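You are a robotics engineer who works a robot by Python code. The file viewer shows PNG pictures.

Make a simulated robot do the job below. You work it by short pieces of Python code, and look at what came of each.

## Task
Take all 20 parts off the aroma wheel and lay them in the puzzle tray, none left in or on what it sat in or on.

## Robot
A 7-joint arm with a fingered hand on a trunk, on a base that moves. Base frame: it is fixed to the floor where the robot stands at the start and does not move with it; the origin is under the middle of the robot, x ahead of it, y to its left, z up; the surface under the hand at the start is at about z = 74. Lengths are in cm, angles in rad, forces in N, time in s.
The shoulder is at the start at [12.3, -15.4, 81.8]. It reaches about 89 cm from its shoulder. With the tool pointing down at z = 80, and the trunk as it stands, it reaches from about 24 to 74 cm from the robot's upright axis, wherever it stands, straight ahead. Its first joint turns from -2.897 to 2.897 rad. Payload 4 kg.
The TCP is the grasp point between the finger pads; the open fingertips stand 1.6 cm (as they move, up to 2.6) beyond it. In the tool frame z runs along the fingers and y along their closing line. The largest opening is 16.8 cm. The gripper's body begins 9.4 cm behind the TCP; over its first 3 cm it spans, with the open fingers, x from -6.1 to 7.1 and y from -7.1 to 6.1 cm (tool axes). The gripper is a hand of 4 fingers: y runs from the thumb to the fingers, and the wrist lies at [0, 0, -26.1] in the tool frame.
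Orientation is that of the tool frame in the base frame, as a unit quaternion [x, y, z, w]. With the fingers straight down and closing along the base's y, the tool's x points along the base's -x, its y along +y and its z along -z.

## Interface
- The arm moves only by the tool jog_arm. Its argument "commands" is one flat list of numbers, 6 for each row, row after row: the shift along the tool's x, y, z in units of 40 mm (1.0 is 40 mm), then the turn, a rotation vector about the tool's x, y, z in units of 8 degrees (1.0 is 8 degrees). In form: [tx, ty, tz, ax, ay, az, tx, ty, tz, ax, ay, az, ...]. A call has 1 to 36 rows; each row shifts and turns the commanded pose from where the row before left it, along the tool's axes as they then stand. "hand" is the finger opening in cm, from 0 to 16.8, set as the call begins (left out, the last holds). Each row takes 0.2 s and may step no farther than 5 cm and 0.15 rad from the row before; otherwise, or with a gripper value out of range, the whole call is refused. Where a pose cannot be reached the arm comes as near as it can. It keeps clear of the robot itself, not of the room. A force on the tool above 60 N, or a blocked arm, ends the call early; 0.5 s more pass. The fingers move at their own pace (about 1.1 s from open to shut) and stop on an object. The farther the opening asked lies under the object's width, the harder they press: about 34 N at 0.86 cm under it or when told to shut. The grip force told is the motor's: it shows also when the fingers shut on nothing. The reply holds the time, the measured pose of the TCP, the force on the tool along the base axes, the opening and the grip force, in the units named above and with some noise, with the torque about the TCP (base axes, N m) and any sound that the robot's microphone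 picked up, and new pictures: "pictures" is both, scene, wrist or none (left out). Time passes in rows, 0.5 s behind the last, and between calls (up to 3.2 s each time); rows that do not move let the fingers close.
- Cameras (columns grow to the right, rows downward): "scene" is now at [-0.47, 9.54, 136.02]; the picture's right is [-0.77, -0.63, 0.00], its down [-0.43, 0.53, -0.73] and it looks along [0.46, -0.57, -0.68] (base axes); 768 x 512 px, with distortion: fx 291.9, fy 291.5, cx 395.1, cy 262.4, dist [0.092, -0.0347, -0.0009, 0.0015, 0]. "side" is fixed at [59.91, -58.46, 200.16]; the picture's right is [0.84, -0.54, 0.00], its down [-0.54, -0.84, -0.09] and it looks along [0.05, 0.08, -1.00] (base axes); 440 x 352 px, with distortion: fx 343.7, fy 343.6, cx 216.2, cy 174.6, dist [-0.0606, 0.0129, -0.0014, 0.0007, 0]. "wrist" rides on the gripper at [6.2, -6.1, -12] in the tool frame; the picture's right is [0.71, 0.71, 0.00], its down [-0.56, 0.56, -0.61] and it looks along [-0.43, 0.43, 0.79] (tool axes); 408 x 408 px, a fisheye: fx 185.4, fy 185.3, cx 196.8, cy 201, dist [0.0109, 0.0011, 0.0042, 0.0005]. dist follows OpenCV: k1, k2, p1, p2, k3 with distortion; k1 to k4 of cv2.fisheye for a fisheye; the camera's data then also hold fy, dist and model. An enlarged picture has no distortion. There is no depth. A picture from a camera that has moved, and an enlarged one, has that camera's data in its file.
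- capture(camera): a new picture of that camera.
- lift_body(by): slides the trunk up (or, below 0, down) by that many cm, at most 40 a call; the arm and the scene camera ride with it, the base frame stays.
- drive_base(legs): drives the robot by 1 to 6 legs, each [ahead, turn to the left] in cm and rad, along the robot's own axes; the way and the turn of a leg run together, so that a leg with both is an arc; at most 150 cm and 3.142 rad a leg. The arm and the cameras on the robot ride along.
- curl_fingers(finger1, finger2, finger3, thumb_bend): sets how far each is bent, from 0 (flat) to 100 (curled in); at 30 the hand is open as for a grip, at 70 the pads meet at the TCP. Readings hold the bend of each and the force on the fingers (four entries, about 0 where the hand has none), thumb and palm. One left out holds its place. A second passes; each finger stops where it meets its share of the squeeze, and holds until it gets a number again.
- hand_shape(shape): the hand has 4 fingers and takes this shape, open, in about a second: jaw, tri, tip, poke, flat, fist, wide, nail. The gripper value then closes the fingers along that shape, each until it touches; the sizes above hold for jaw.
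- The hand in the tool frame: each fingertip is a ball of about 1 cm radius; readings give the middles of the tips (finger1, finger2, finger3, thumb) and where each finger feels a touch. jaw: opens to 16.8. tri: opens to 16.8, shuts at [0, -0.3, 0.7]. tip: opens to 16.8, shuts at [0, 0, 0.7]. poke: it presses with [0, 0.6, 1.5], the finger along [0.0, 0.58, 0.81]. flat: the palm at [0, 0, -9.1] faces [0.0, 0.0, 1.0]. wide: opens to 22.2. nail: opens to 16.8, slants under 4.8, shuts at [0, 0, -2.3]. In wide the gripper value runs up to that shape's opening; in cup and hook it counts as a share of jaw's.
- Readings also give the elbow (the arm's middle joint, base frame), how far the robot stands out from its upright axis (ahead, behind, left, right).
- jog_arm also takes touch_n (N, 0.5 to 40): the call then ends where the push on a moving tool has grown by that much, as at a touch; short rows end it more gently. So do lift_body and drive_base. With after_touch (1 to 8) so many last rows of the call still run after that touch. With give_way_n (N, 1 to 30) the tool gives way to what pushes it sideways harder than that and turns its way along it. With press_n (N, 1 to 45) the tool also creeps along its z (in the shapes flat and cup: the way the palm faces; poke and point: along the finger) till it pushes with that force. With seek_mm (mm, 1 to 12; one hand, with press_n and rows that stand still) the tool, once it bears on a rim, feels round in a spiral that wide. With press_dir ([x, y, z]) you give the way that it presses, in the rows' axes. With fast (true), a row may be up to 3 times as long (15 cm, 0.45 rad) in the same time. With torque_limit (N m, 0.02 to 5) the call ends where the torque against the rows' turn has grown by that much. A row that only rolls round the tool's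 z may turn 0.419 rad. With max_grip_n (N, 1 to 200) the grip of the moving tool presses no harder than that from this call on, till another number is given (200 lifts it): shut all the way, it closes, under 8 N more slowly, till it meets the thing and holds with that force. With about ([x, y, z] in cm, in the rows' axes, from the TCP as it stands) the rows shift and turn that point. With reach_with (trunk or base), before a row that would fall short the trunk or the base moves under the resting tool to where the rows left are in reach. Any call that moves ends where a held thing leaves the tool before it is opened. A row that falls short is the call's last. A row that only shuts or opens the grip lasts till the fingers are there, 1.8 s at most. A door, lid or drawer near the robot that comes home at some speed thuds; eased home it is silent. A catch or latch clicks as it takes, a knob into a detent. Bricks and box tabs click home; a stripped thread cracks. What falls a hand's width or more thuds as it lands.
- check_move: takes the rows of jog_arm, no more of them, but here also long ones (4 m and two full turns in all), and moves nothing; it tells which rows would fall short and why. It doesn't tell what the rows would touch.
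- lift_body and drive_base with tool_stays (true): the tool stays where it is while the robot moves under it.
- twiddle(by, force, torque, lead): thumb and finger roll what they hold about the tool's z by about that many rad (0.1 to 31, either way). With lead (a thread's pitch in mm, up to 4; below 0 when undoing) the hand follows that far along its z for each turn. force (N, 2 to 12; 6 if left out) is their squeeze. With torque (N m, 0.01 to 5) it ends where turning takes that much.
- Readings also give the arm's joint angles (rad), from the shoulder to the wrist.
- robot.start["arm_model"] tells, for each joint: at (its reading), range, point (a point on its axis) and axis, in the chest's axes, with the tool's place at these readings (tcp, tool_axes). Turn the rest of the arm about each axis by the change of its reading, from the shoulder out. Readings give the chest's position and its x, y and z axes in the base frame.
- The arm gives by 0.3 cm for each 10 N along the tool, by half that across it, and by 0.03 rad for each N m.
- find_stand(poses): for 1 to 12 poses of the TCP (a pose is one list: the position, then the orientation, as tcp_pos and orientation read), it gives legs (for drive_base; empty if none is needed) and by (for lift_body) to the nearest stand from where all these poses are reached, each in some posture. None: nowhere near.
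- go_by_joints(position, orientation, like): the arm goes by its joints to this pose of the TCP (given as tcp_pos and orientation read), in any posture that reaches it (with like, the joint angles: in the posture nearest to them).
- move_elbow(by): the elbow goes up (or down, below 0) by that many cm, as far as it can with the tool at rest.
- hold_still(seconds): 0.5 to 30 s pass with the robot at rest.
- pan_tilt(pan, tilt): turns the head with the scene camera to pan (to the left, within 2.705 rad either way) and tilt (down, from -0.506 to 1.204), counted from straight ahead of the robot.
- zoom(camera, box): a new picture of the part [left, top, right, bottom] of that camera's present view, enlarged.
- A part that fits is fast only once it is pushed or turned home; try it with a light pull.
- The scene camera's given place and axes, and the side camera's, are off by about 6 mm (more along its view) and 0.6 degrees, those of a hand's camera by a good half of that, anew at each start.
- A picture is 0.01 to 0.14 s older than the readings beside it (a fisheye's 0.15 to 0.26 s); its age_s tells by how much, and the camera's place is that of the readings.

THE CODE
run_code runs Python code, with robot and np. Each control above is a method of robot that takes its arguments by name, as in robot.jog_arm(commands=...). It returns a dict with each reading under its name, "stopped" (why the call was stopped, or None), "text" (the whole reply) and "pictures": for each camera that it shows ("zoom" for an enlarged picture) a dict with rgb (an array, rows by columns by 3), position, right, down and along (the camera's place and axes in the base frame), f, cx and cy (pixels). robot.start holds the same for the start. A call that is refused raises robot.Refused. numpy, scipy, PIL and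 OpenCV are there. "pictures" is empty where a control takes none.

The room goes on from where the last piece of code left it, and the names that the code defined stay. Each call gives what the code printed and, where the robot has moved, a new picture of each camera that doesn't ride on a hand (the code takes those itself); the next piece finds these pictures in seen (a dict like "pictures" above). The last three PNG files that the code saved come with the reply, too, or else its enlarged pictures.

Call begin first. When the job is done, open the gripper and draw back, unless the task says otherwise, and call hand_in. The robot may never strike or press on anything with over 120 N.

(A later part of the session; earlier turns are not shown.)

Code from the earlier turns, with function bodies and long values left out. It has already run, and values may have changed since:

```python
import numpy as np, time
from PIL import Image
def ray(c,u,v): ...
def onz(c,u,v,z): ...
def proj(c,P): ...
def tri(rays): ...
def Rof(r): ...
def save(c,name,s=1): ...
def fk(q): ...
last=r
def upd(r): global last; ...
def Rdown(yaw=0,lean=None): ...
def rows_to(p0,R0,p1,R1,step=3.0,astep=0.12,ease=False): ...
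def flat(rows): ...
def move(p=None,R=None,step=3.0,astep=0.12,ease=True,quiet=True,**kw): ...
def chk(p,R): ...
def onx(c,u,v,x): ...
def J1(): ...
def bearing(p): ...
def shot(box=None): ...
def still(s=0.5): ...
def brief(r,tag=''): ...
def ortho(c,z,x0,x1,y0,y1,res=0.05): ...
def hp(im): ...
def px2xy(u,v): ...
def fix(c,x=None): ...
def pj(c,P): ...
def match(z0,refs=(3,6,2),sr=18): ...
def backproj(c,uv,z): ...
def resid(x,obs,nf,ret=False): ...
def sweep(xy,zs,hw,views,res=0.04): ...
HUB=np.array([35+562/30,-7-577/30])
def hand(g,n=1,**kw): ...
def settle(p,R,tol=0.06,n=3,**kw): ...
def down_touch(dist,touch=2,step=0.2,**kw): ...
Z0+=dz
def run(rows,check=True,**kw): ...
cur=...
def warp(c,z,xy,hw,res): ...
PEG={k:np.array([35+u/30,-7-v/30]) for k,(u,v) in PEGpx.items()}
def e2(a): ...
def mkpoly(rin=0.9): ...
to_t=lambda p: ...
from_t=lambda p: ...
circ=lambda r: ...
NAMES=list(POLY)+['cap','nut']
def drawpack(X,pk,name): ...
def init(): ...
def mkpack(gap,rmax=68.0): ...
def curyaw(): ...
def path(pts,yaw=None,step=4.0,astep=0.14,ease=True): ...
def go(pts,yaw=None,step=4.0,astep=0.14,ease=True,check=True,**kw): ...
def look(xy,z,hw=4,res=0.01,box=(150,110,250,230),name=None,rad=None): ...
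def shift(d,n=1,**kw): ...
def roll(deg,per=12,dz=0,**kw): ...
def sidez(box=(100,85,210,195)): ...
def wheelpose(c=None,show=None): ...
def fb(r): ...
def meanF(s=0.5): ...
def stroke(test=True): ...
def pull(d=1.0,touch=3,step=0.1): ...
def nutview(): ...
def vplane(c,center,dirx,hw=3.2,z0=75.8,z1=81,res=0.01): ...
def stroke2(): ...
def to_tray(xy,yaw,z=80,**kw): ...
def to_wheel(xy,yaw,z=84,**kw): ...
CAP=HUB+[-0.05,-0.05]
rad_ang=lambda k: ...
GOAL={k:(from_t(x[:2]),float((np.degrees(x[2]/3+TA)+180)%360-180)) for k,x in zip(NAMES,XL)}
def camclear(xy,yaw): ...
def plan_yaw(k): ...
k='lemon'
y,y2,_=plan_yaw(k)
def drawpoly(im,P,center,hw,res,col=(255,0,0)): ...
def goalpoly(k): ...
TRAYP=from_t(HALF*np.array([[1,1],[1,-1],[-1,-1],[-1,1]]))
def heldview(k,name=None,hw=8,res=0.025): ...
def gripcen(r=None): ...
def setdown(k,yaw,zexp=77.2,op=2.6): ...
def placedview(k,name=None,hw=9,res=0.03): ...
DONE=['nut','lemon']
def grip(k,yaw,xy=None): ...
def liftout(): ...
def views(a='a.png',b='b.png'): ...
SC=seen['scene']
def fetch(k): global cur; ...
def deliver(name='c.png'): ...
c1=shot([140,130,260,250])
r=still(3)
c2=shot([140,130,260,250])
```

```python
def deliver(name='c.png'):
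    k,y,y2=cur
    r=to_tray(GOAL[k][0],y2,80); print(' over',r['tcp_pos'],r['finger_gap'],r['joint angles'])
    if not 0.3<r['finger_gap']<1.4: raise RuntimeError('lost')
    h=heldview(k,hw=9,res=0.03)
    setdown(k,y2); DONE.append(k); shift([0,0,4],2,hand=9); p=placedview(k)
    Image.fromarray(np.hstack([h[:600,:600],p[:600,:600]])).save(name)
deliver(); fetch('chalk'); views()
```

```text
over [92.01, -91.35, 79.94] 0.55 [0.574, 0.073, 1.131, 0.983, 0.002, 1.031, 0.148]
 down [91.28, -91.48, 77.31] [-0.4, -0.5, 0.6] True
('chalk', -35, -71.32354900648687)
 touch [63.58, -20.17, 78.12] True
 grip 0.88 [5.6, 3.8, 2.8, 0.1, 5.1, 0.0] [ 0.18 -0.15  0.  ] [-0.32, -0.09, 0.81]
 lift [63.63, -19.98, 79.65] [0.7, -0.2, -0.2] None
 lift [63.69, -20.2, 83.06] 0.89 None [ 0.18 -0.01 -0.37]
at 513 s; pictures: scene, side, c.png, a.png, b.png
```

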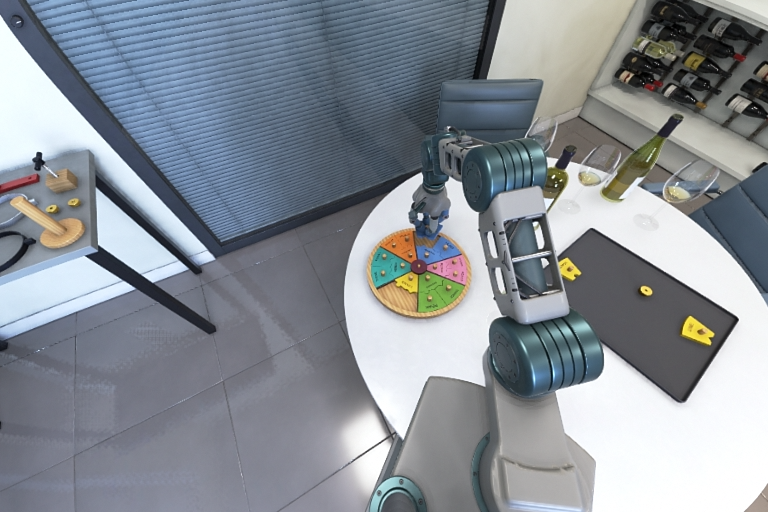

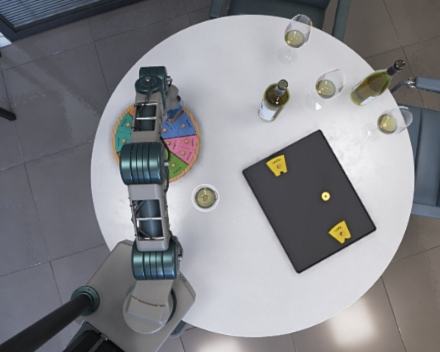

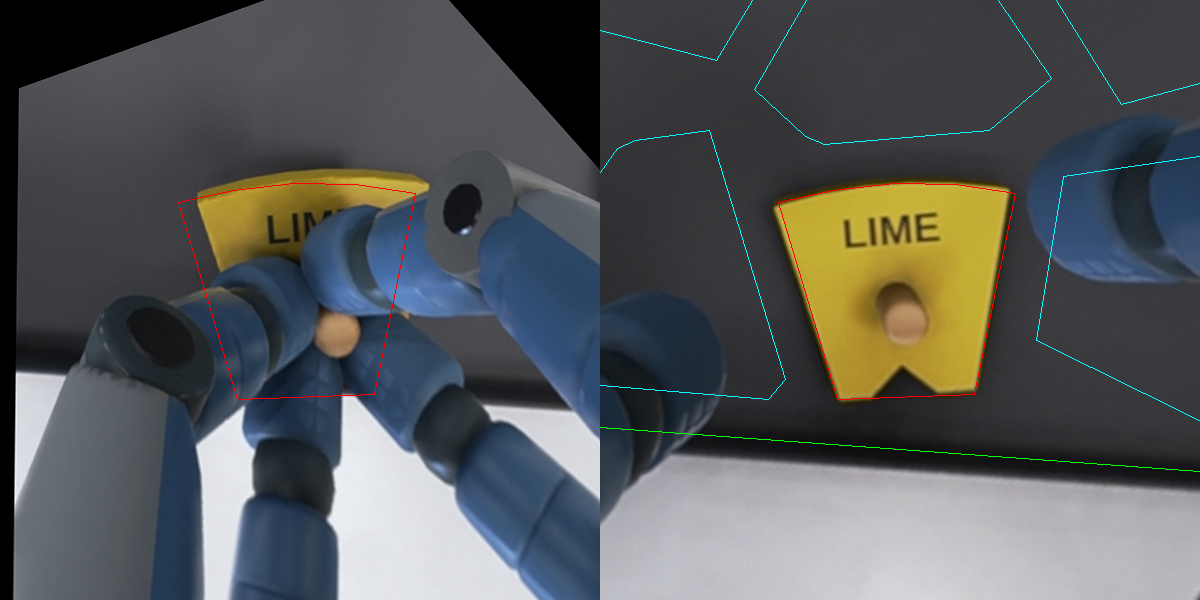

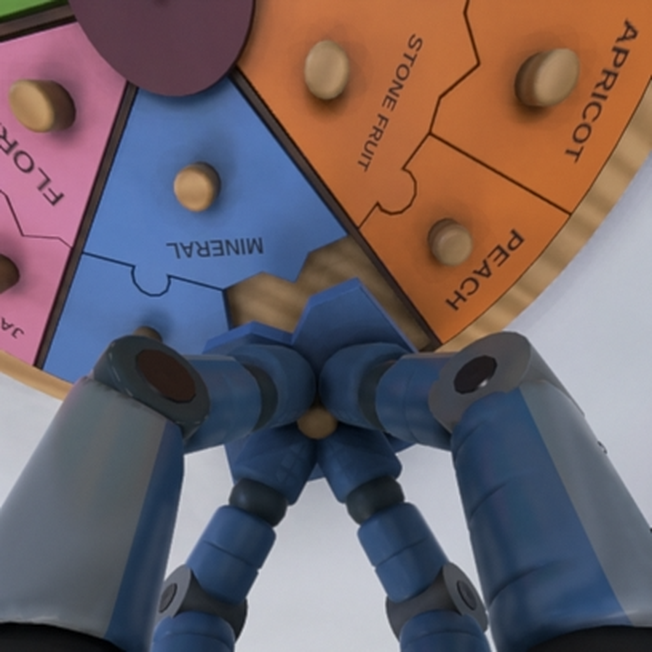

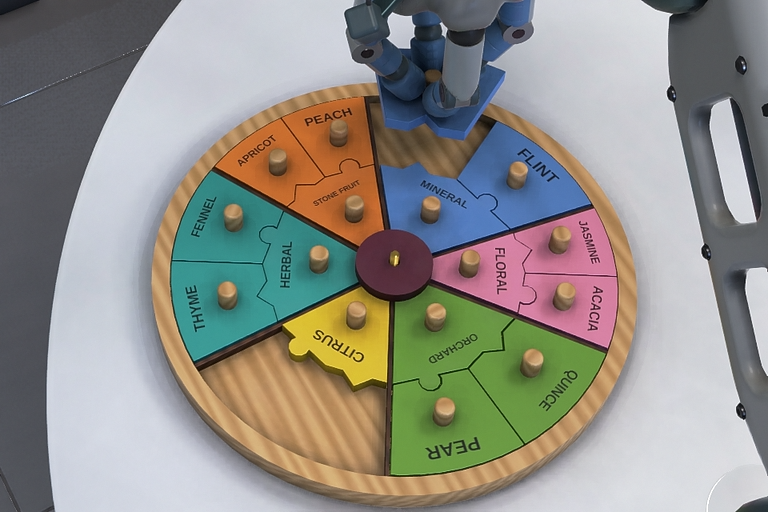

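```python
deliver(); fetch('flint'); views()
```

```text
over [78.27, -59.6, 80.11] 0.99 [0.15, -0.066, 0.644, 1.944, 0.003, 0.557, -0.065]
 down [78.1, -59.36, 77.37] [0.2, 0.0, -0.1] True
('flint', -10, -98.08652548814837)
 touch [65.0, -27.51, 78.02] True
 grip 0.91 [5.5, 5.5, 4.7, 0.1, 5.7, 0.1] [-0.02  0.06  0.  ] [-0.19, 0.28, 0.12]
 lift [64.98, -27.41, 79.59] [0.5, 0.1, -1.1] None
 lift [64.9, -27.35, 83.2] 0.91 None [ 0.3   0.07 -0.34]
at 549 s; pictures: scene, side, c.png, a.png, b.png
```

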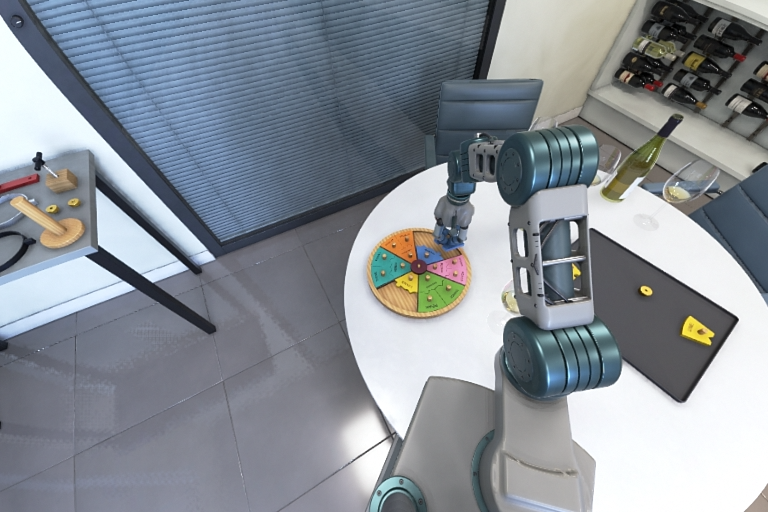

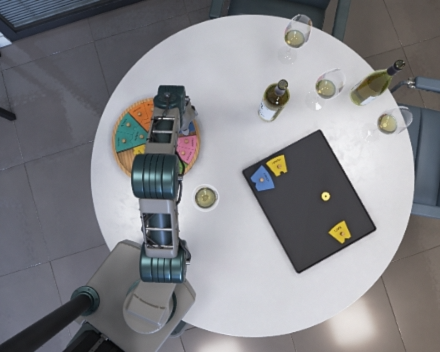

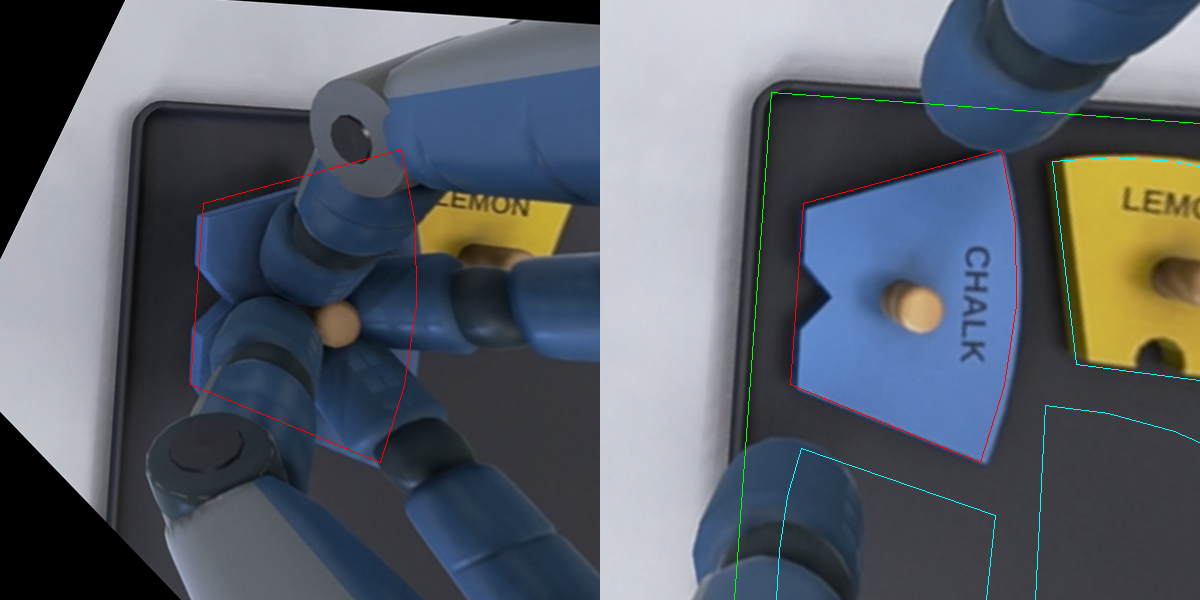

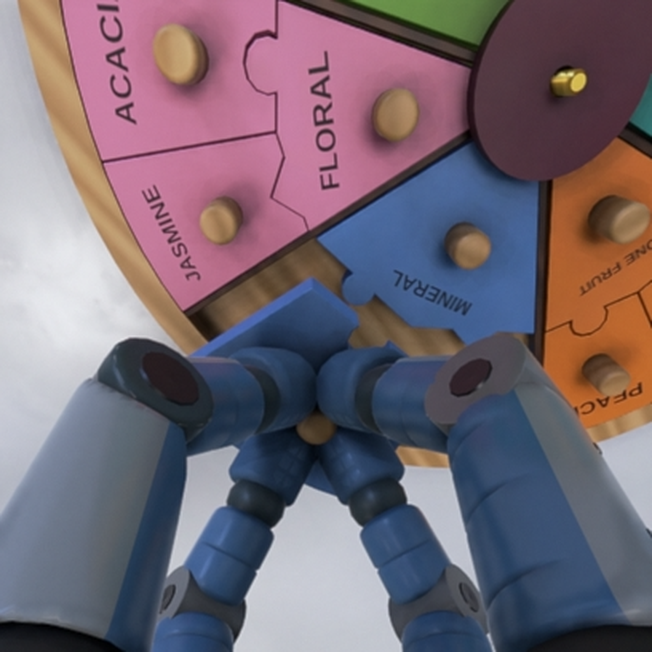

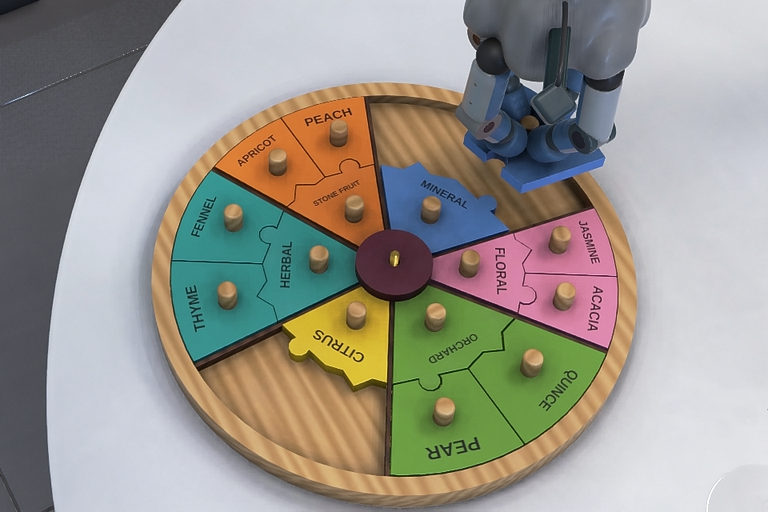

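```python
deliver()
k='mineral'; y=-31; cur=(k,y,y+GOAL[k][1]); print(cur,camclear(PEG[k],y),camclear(GOAL[k][0],cur[2]))
to_wheel(PEG[k],y,84,hand=2.3); go([*PEG[k],81],y); still()
im,c=look(PEG[k],Z0+1.6,name='a.png',rad=0.6,box=(150,110,250,230)); print(last['tcp_pos'],last['finger_gap'])
```

```text
over [93.52, -59.61, 80.18] 0.95 [0.12, 0.051, 1.121, 0.997, 0.003, 1.019, 0.316]
 down [93.38, -60.09, 77.19] [0.0, -0.5, 0.5] True
('mineral', -31, -87.37473837943185) 21.366398350171323 21.401994321921073
[58.54, -25.05, 80.81] 2.35
at 573 s; pictures: scene, side, c.png, a.png
```

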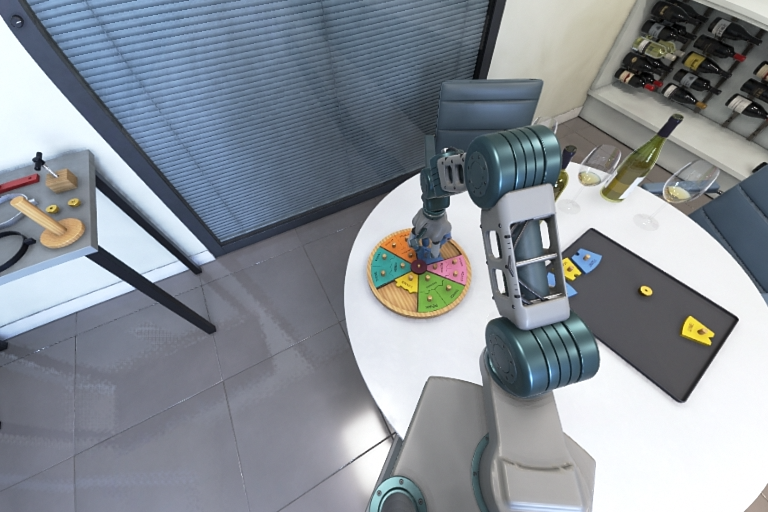

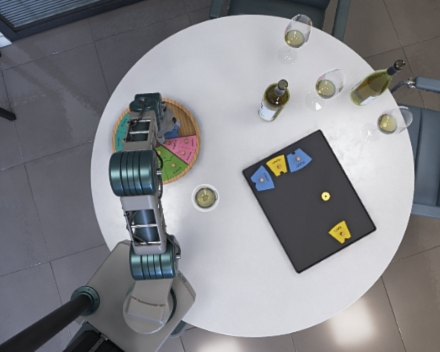

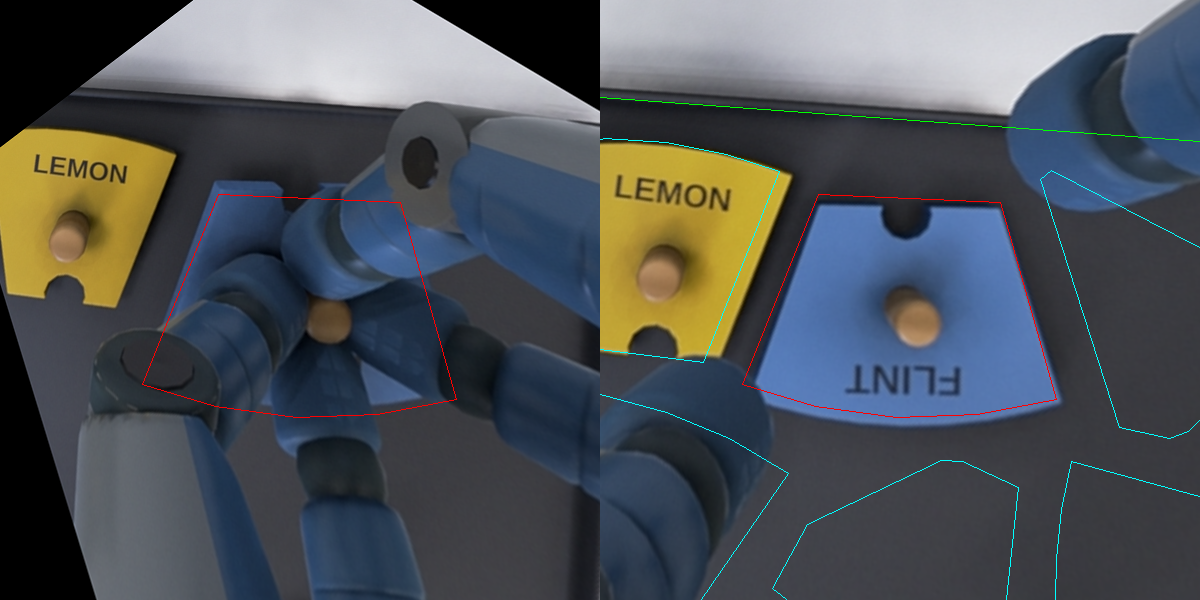

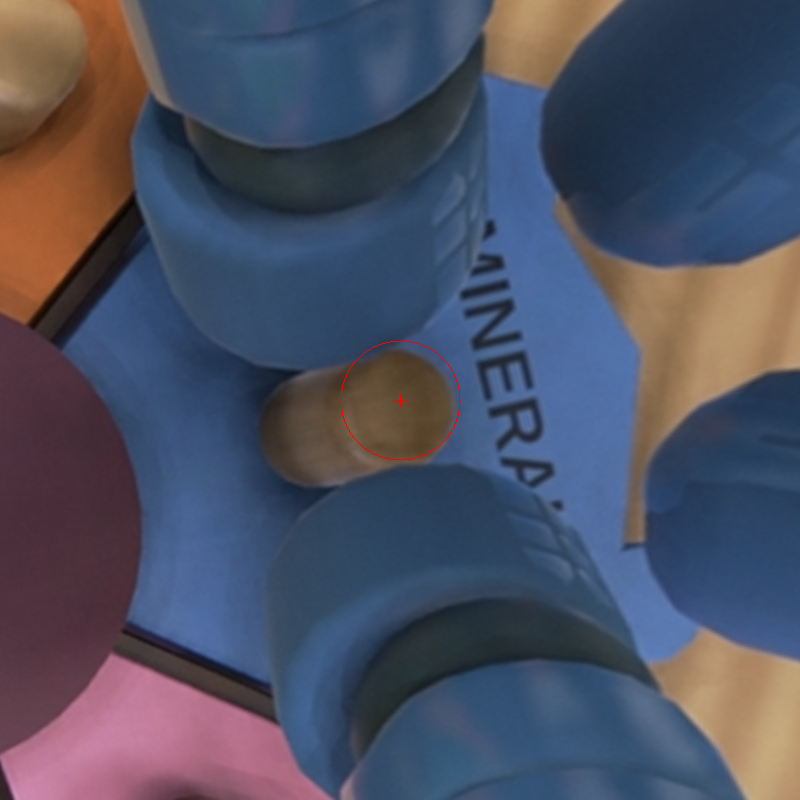

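```python
def grip2(k,yaw,xy,op=2.3):
    go([*xy,79.6],yaw,ease=False)
    r=down_touch(1.9,2,0.15); z=r['tcp_pos'][2]; print(' touch',r['tcp_pos'],bool(r['stopped']))
    if not 77.7<z<78.35: raise RuntimeError('unexpected height')
    r=shift([0,0,0.08],1)
    r=hand(0,6,max_grip_n=6); print(' grip',r['finger_gap'],r['finger forces'],gripcen(),r['mean force'])
    if not 0.4<r['finger_gap']<1.4: raise RuntimeError('bad grip')
u=(PEG[k]-HUB)/np.linalg.norm(PEG[k]-HUB)
grip2(k,y,PEG[k]+0.08*u)
r=shift([*(u*2.4),0],16,touch_n=4); brief(r); print(meanF())
save(shot([130,90,270,230]),'a.png',2)
save(robot.zoom(camera='scene',box=[395,235,465,290])['pictures']['zoom'],'b.png')
```

```text
touch [58.76, -25.05, 78.1] True
 grip 0.74 [4.2, 4.6, 3.2, 0.0, 5.2, 0.0] [-0.02  0.03  0.  ] [-0.02, 0.01, 0.39]
 t 582.6 p [61.2, -24.36, 78.1] q [0.267, 0.964, 0.002, -0.001] F [0.2, 0.2, 0.8] gap 0.78 grip 4.8 stop None
   !! touch: [[0.75, 0.01, 0.7], [-0.04, 0.66, 0.73], [-0.59, 0.04, 0.58], [-0.07, -0.63, 0.7]]
[0.06 0.18 0.2 ]
at 583 s; pictures: scene, side, a.png, b.png
```

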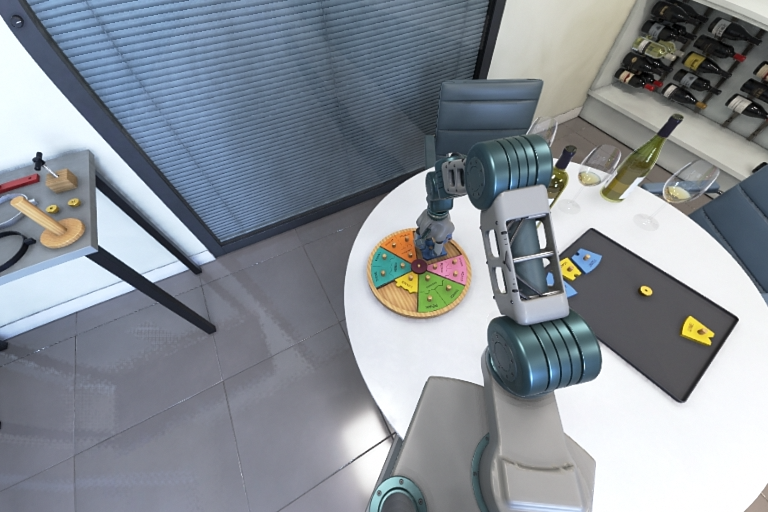

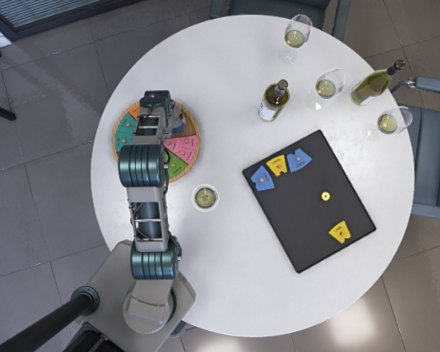

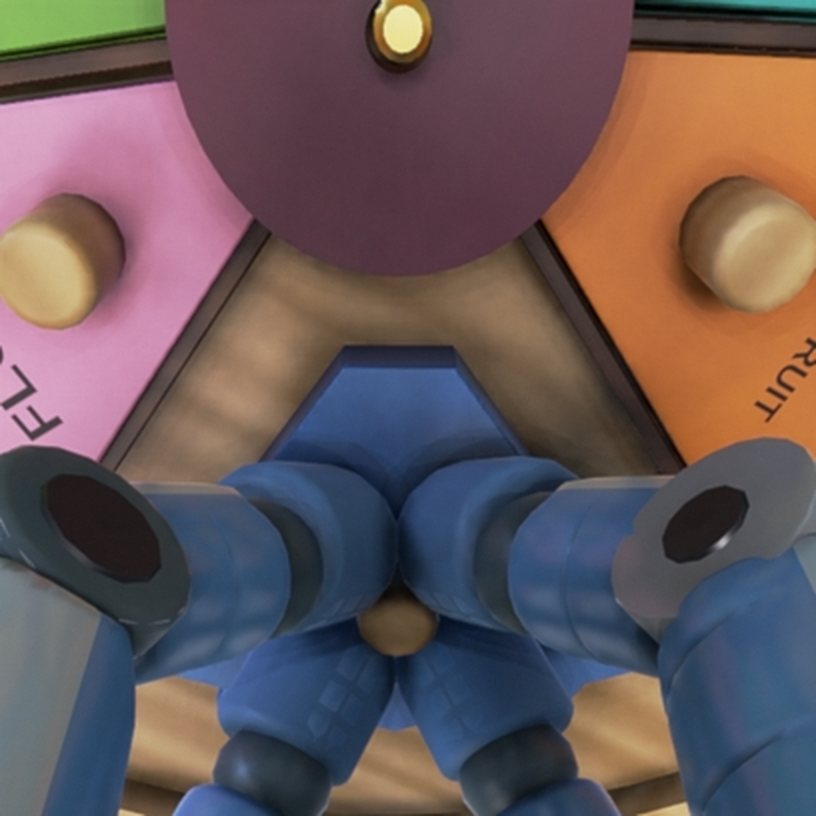

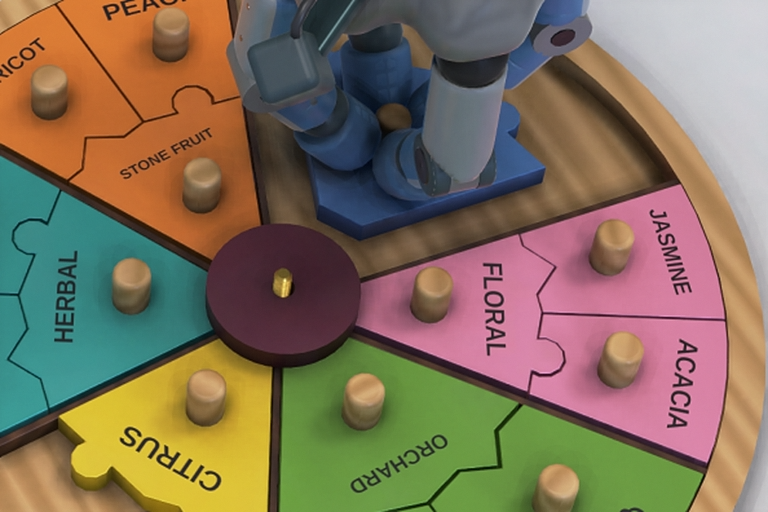

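```python
r=pull(5,4,0.4); print(r['tcp_pos'],r['finger_gap'],r['stopped'])
deliver()
k='citrus'; y=-31; cur=(k,y,y+GOAL[k][1]); print(cur,camclear(PEG[k],y),camclear(GOAL[k][0],cur[2]))
to_wheel(PEG[k],y,84,hand=2.3); go([*PEG[k],81],y); still()
im,c=look(PEG[k],Z0+1.6,name='a.png',rad=0.6,box=(150,110,250,230)); print(last['tcp_pos'],last['finger_gap'])
```

```text
[61.16, -24.4, 83.16] 0.7 None
 over [76.57, -86.83, 79.93] 0.79 [0.492, 0.199, 0.63, 1.99, 0.003, 0.527, -0.394]
 down [76.64, -86.94, 77.26] [1.3, -0.3, 1.3] True
('citrus', -31, -112.81746468164698) 23.468937411655673 15.05573289324343
[48.68, -27.52, 81.13] 2.26
at 612 s; pictures: scene, side, c.png, a.png
```

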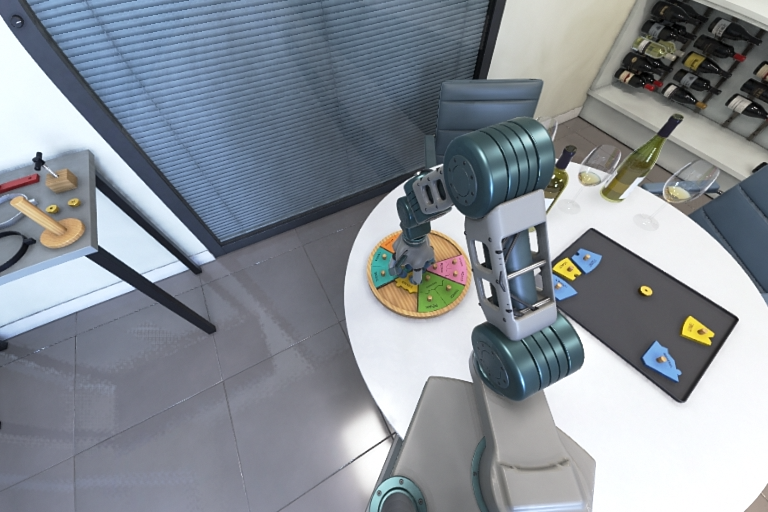

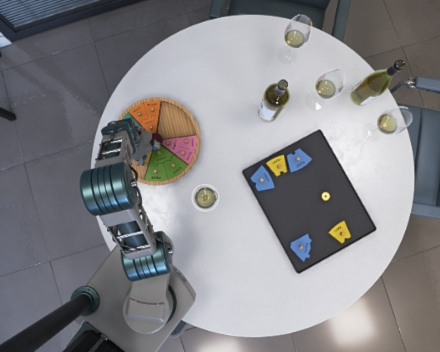

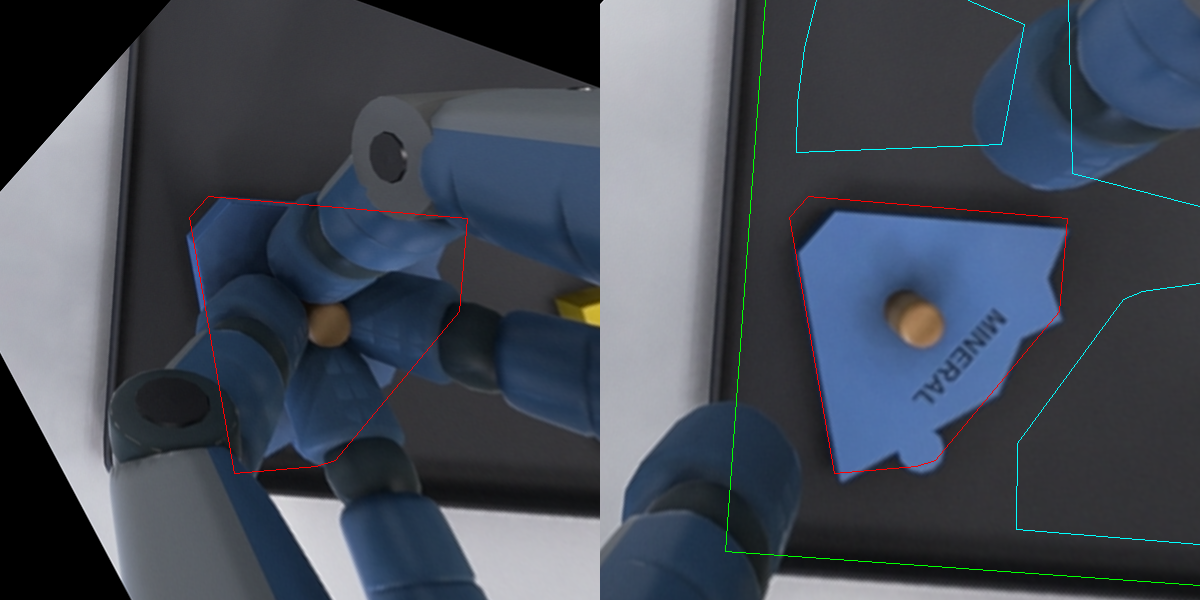

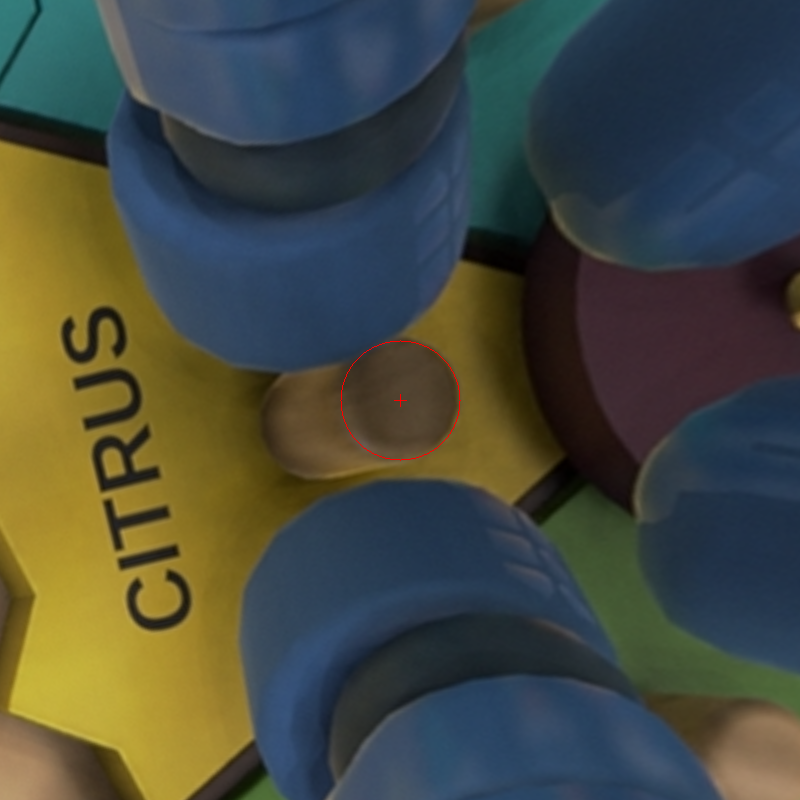

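```python
u=(PEG[k]-HUB)/np.linalg.norm(PEG[k]-HUB)
grip2(k,y,PEG[k]+0.08*u)
r=shift([*(u*2.4),0],16,touch_n=4); brief(r); print(meanF())
if not r['stopped']:
    r=pull(5,4,0.4); print(r['tcp_pos'],r['finger_gap'],r['stopped'])
views()
```

```text
touch [49.07, -27.34, 78.19] True
 grip 0.77 [5.0, 6.2, 3.5, 0.0, 6.8, 0.0] [ 0.15 -0.04  0.  ] [0.06, 0.18, 1.02]
 t 621.2 p [46.55, -27.98, 78.13] q [0.269, 0.963, 0.003, 0.003] F [0.0, -0.2, -0.3] gap 0.68 grip 5.9 stop None
   !! touch: [[0.85, 0.02, 0.68], [0.01, 0.72, 0.79], [-0.53, 0.03, 0.65], [-0.05, -0.65, 0.71]]
[-0.31 -0.25  0.25]
[46.65, -28.11, 83.15] 0.66 None
at 625 s; pictures: scene, side, a.png, b.png
```

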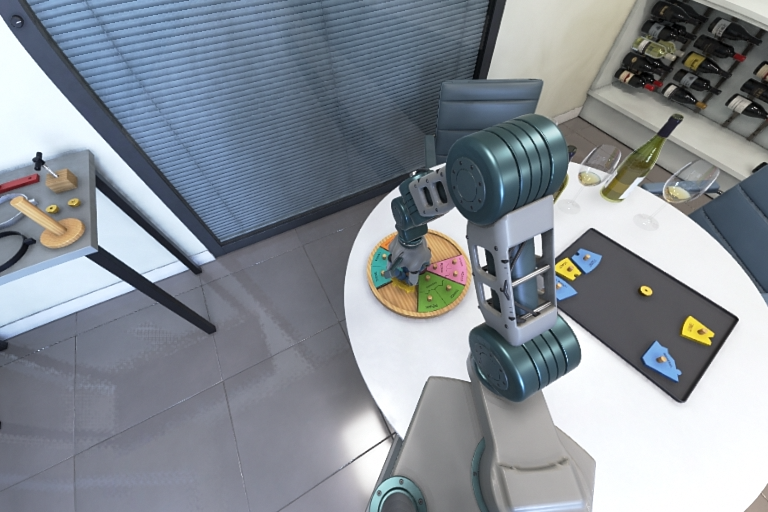

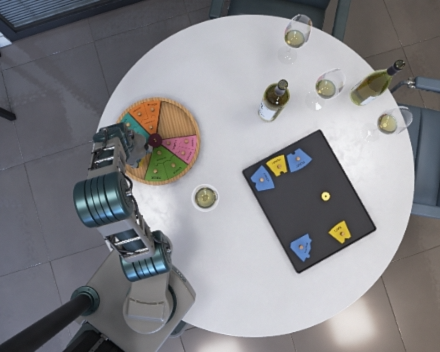

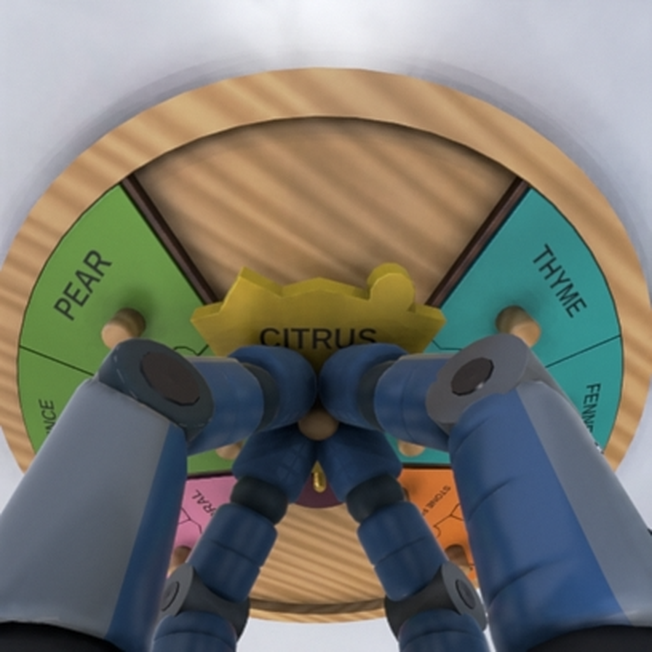

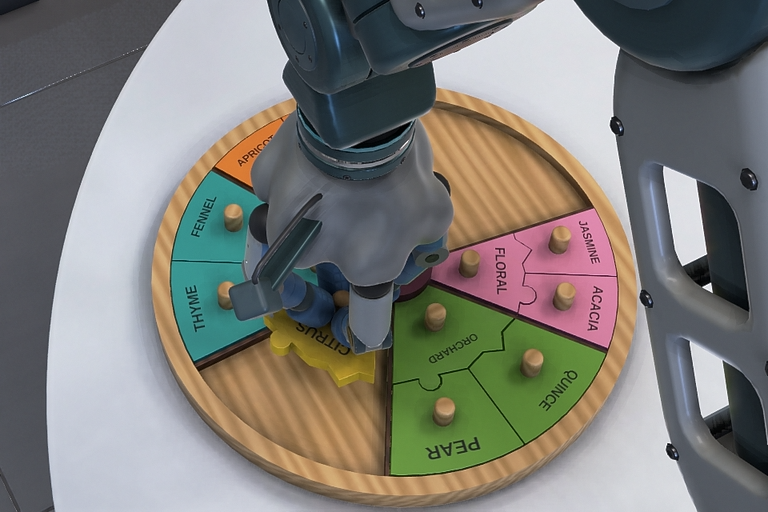

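```python
deliver()
to_wheel(CAP,-74,85,hand=6.3); upd(robot.hand_shape(shape='tip')); hand(6.3,4)
go([*CAP,81],-74); still(); im,c=look(CAP,77.28,name='a.png',rad=2.6,box=(140,100,260,230)); brief(last); print(last['fingertips'])
```

```text
over [94.2, -69.56, 80.13] 0.7 [0.211, 0.129, 1.112, 1.018, -0.009, 1.012, 0.417]
 down [94.44, -69.69, 77.32] [1.0, -0.5, 0.0] True
 t 654.6 p [53.84, -26.24, 80.86] q [0.601, 0.799, 0.004, 0.001] F [-0.4, -0.5, -0.3] gap 6.31 grip 0.1 stop None
   !! mean force: [0.14, -0.29, 0.12]
[[12.39, 0.12, -1.27], [-0.03, 4.08, 0.67], [-12.47, 0.03, -1.23], [0.04, -4.12, 0.67]]
at 655 s; pictures: scene, side, c.png, a.png
```

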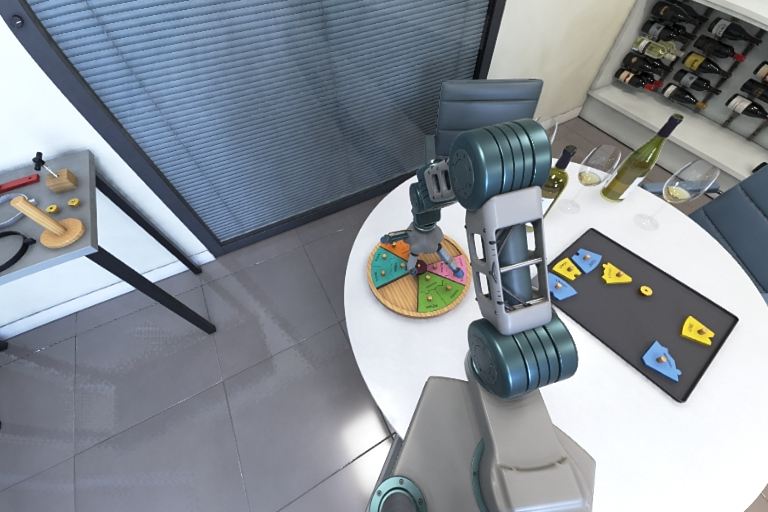

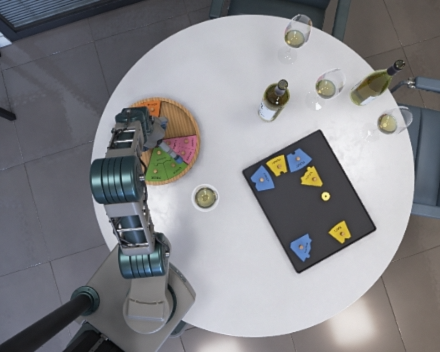

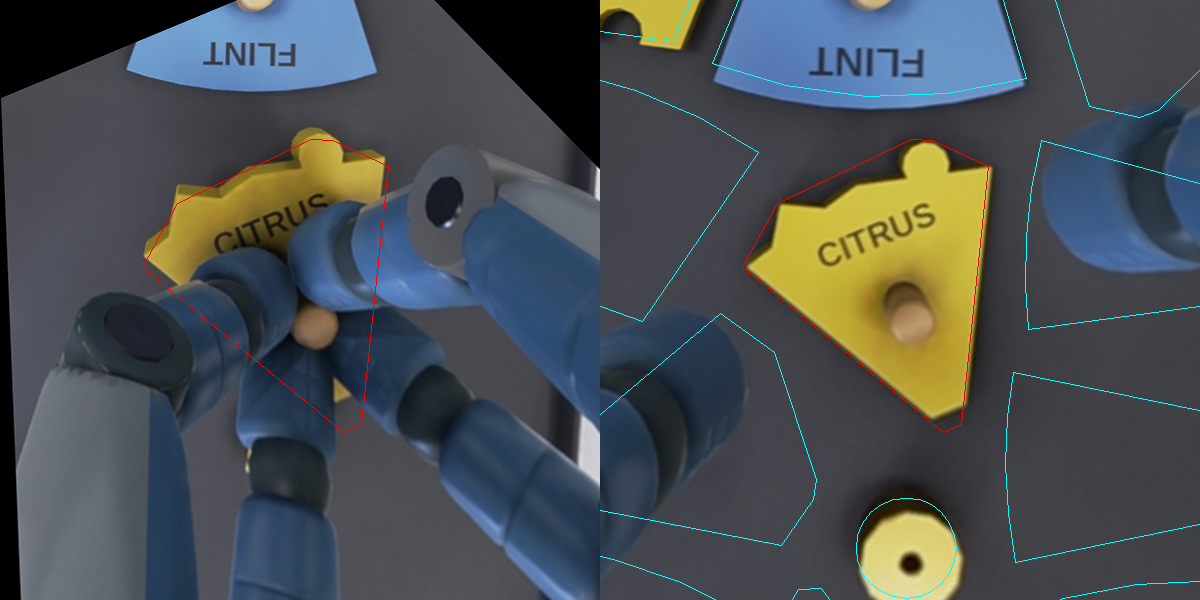

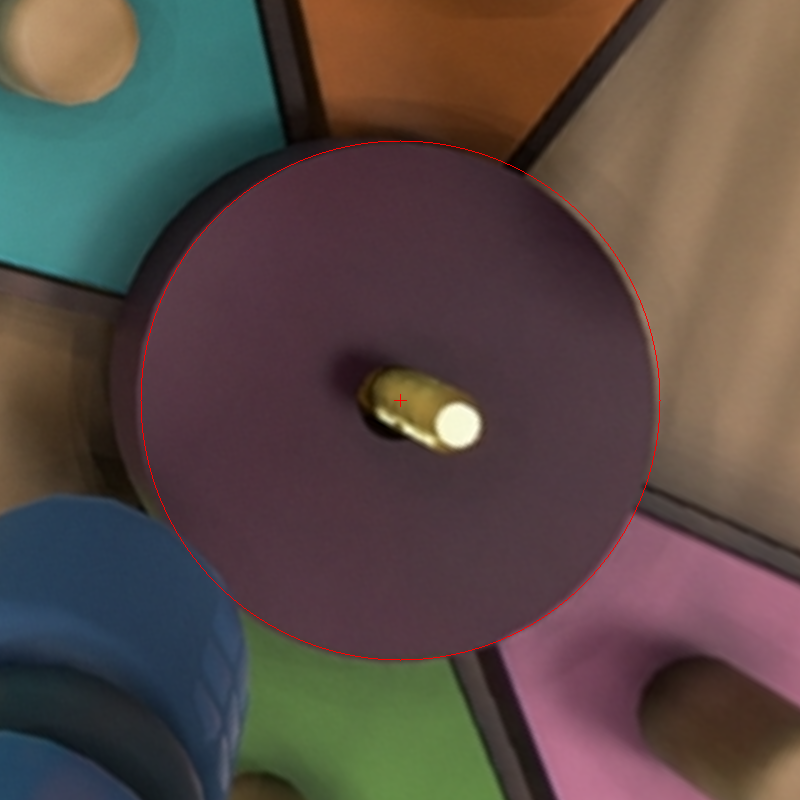

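```python
go([*(CAP+[-0.05,0]),79.2],-74,ease=False)
r=down_touch(last['tcp_pos'][2]-77.45,2,0.15); brief(r)
if not r['stopped']:
    r=hand(4.3,8,max_grip_n=6); brief(r); print(r['fingertips'],r['finger forces'])
save(shot([130,110,270,250]),'a.png',2)
save(robot.zoom(camera='scene',box=[370,225,470,300])['pictures']['zoom'],'b.png')
```

```text
t 658.0 p [53.43, -26.33, 77.4] q [0.6, 0.8, -0.002, 0.001] F [-0.6, 1.0, 0.0] gap 6.31 grip 0.0 stop None
 t 660.5 p [53.46, -26.28, 77.43] q [0.6, 0.8, -0.001, 0.0] F [0.1, 0.3, 1.4] gap 4.97 grip 6.4 stop None
   !! mean force: [0.78, 0.31, 0.19]
   !! touch: [[10.25, 0.0, 1.21], [0.13, 2.69, 0.65], [-10.03, -0.01, 1.19], [-0.02, -2.46, 0.55]]
[[10.2, 0.01, 0.27], [0.03, 3.39, 0.73], [-10.0, 0.03, 0.36], [0.03, -3.27, 0.66]] [0.9, 5.0, 1.2, 0.0, 3.9, 0.0]
at 661 s; pictures: scene, side, a.png, b.png
```

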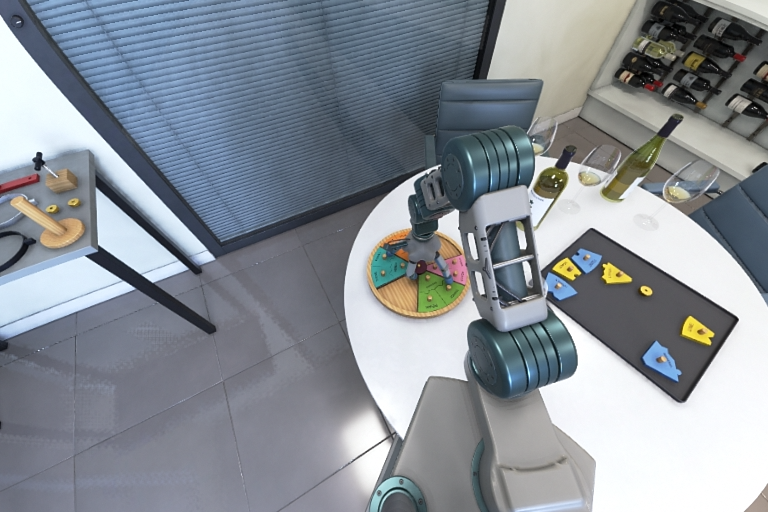

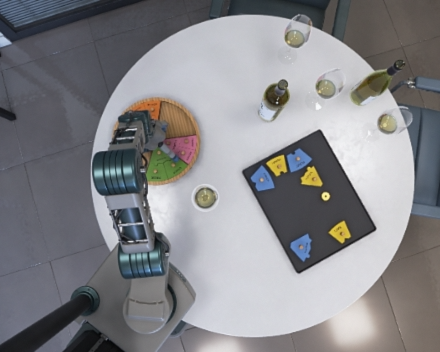

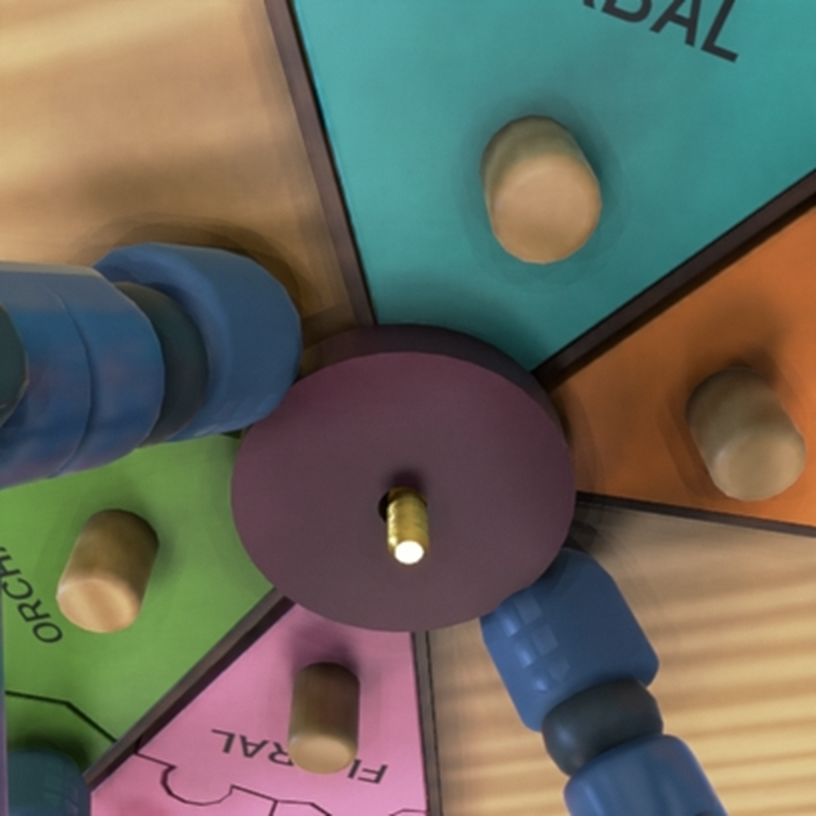

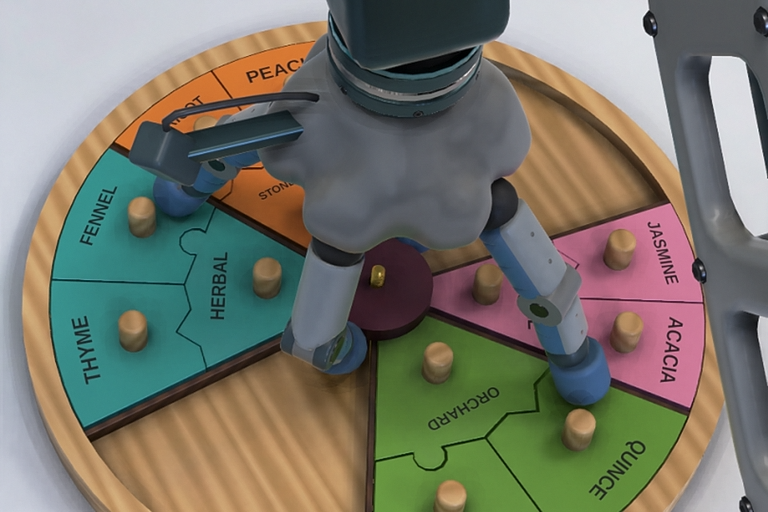

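```python
r=pull(2.4,4.5,0.2); brief(r); print(r['fingertips'],r['finger forces'])
save(shot([130,110,270,250]),'a.png',2)
if not r['stopped']:
    r=pull(2,4.5,0.4); r=still(3); brief(r); print(r['fingertips'],r['finger forces'])
    save(shot([130,110,270,250]),'b.png',2)
```

```text
t 663.3 p [53.48, -26.51, 79.74] q [0.6, 0.8, -0.002, 0.001] F [0.8, -0.3, 0.2] gap 4.98 grip 5.9 stop None
   !! touch: [-, [0.06, 2.71, 0.71], -, [0.06, -2.53, 0.61]]
[[9.86, 0.05, 0.53], [0.03, 3.39, 0.73], [-9.77, -0.06, 0.48], [0.03, -3.27, 0.66]] [0.1, 4.9, 0.0, 0.0, 4.9, 0.0]
 t 667.8 p [53.48, -26.36, 81.91] q [0.6, 0.8, -0.002, 0.001] F [-0.3, 0.0, -0.5] gap 4.98 grip 6.0 stop None
   !! mean force: [-0.03, 0.03, -0.01]
   !! touch: [-, [0.08, 2.78, 0.67], -, [0.02, -2.52, 0.57]]
[[9.86, 0.05, 0.53], [0.03, 3.39, 0.73], [-9.77, -0.06, 0.48], [0.03, -3.27, 0.66]] [0.0, 4.9, 0.0, 0.0, 4.9, 0.0]
at 668 s; pictures: scene, side, a.png, b.png
```

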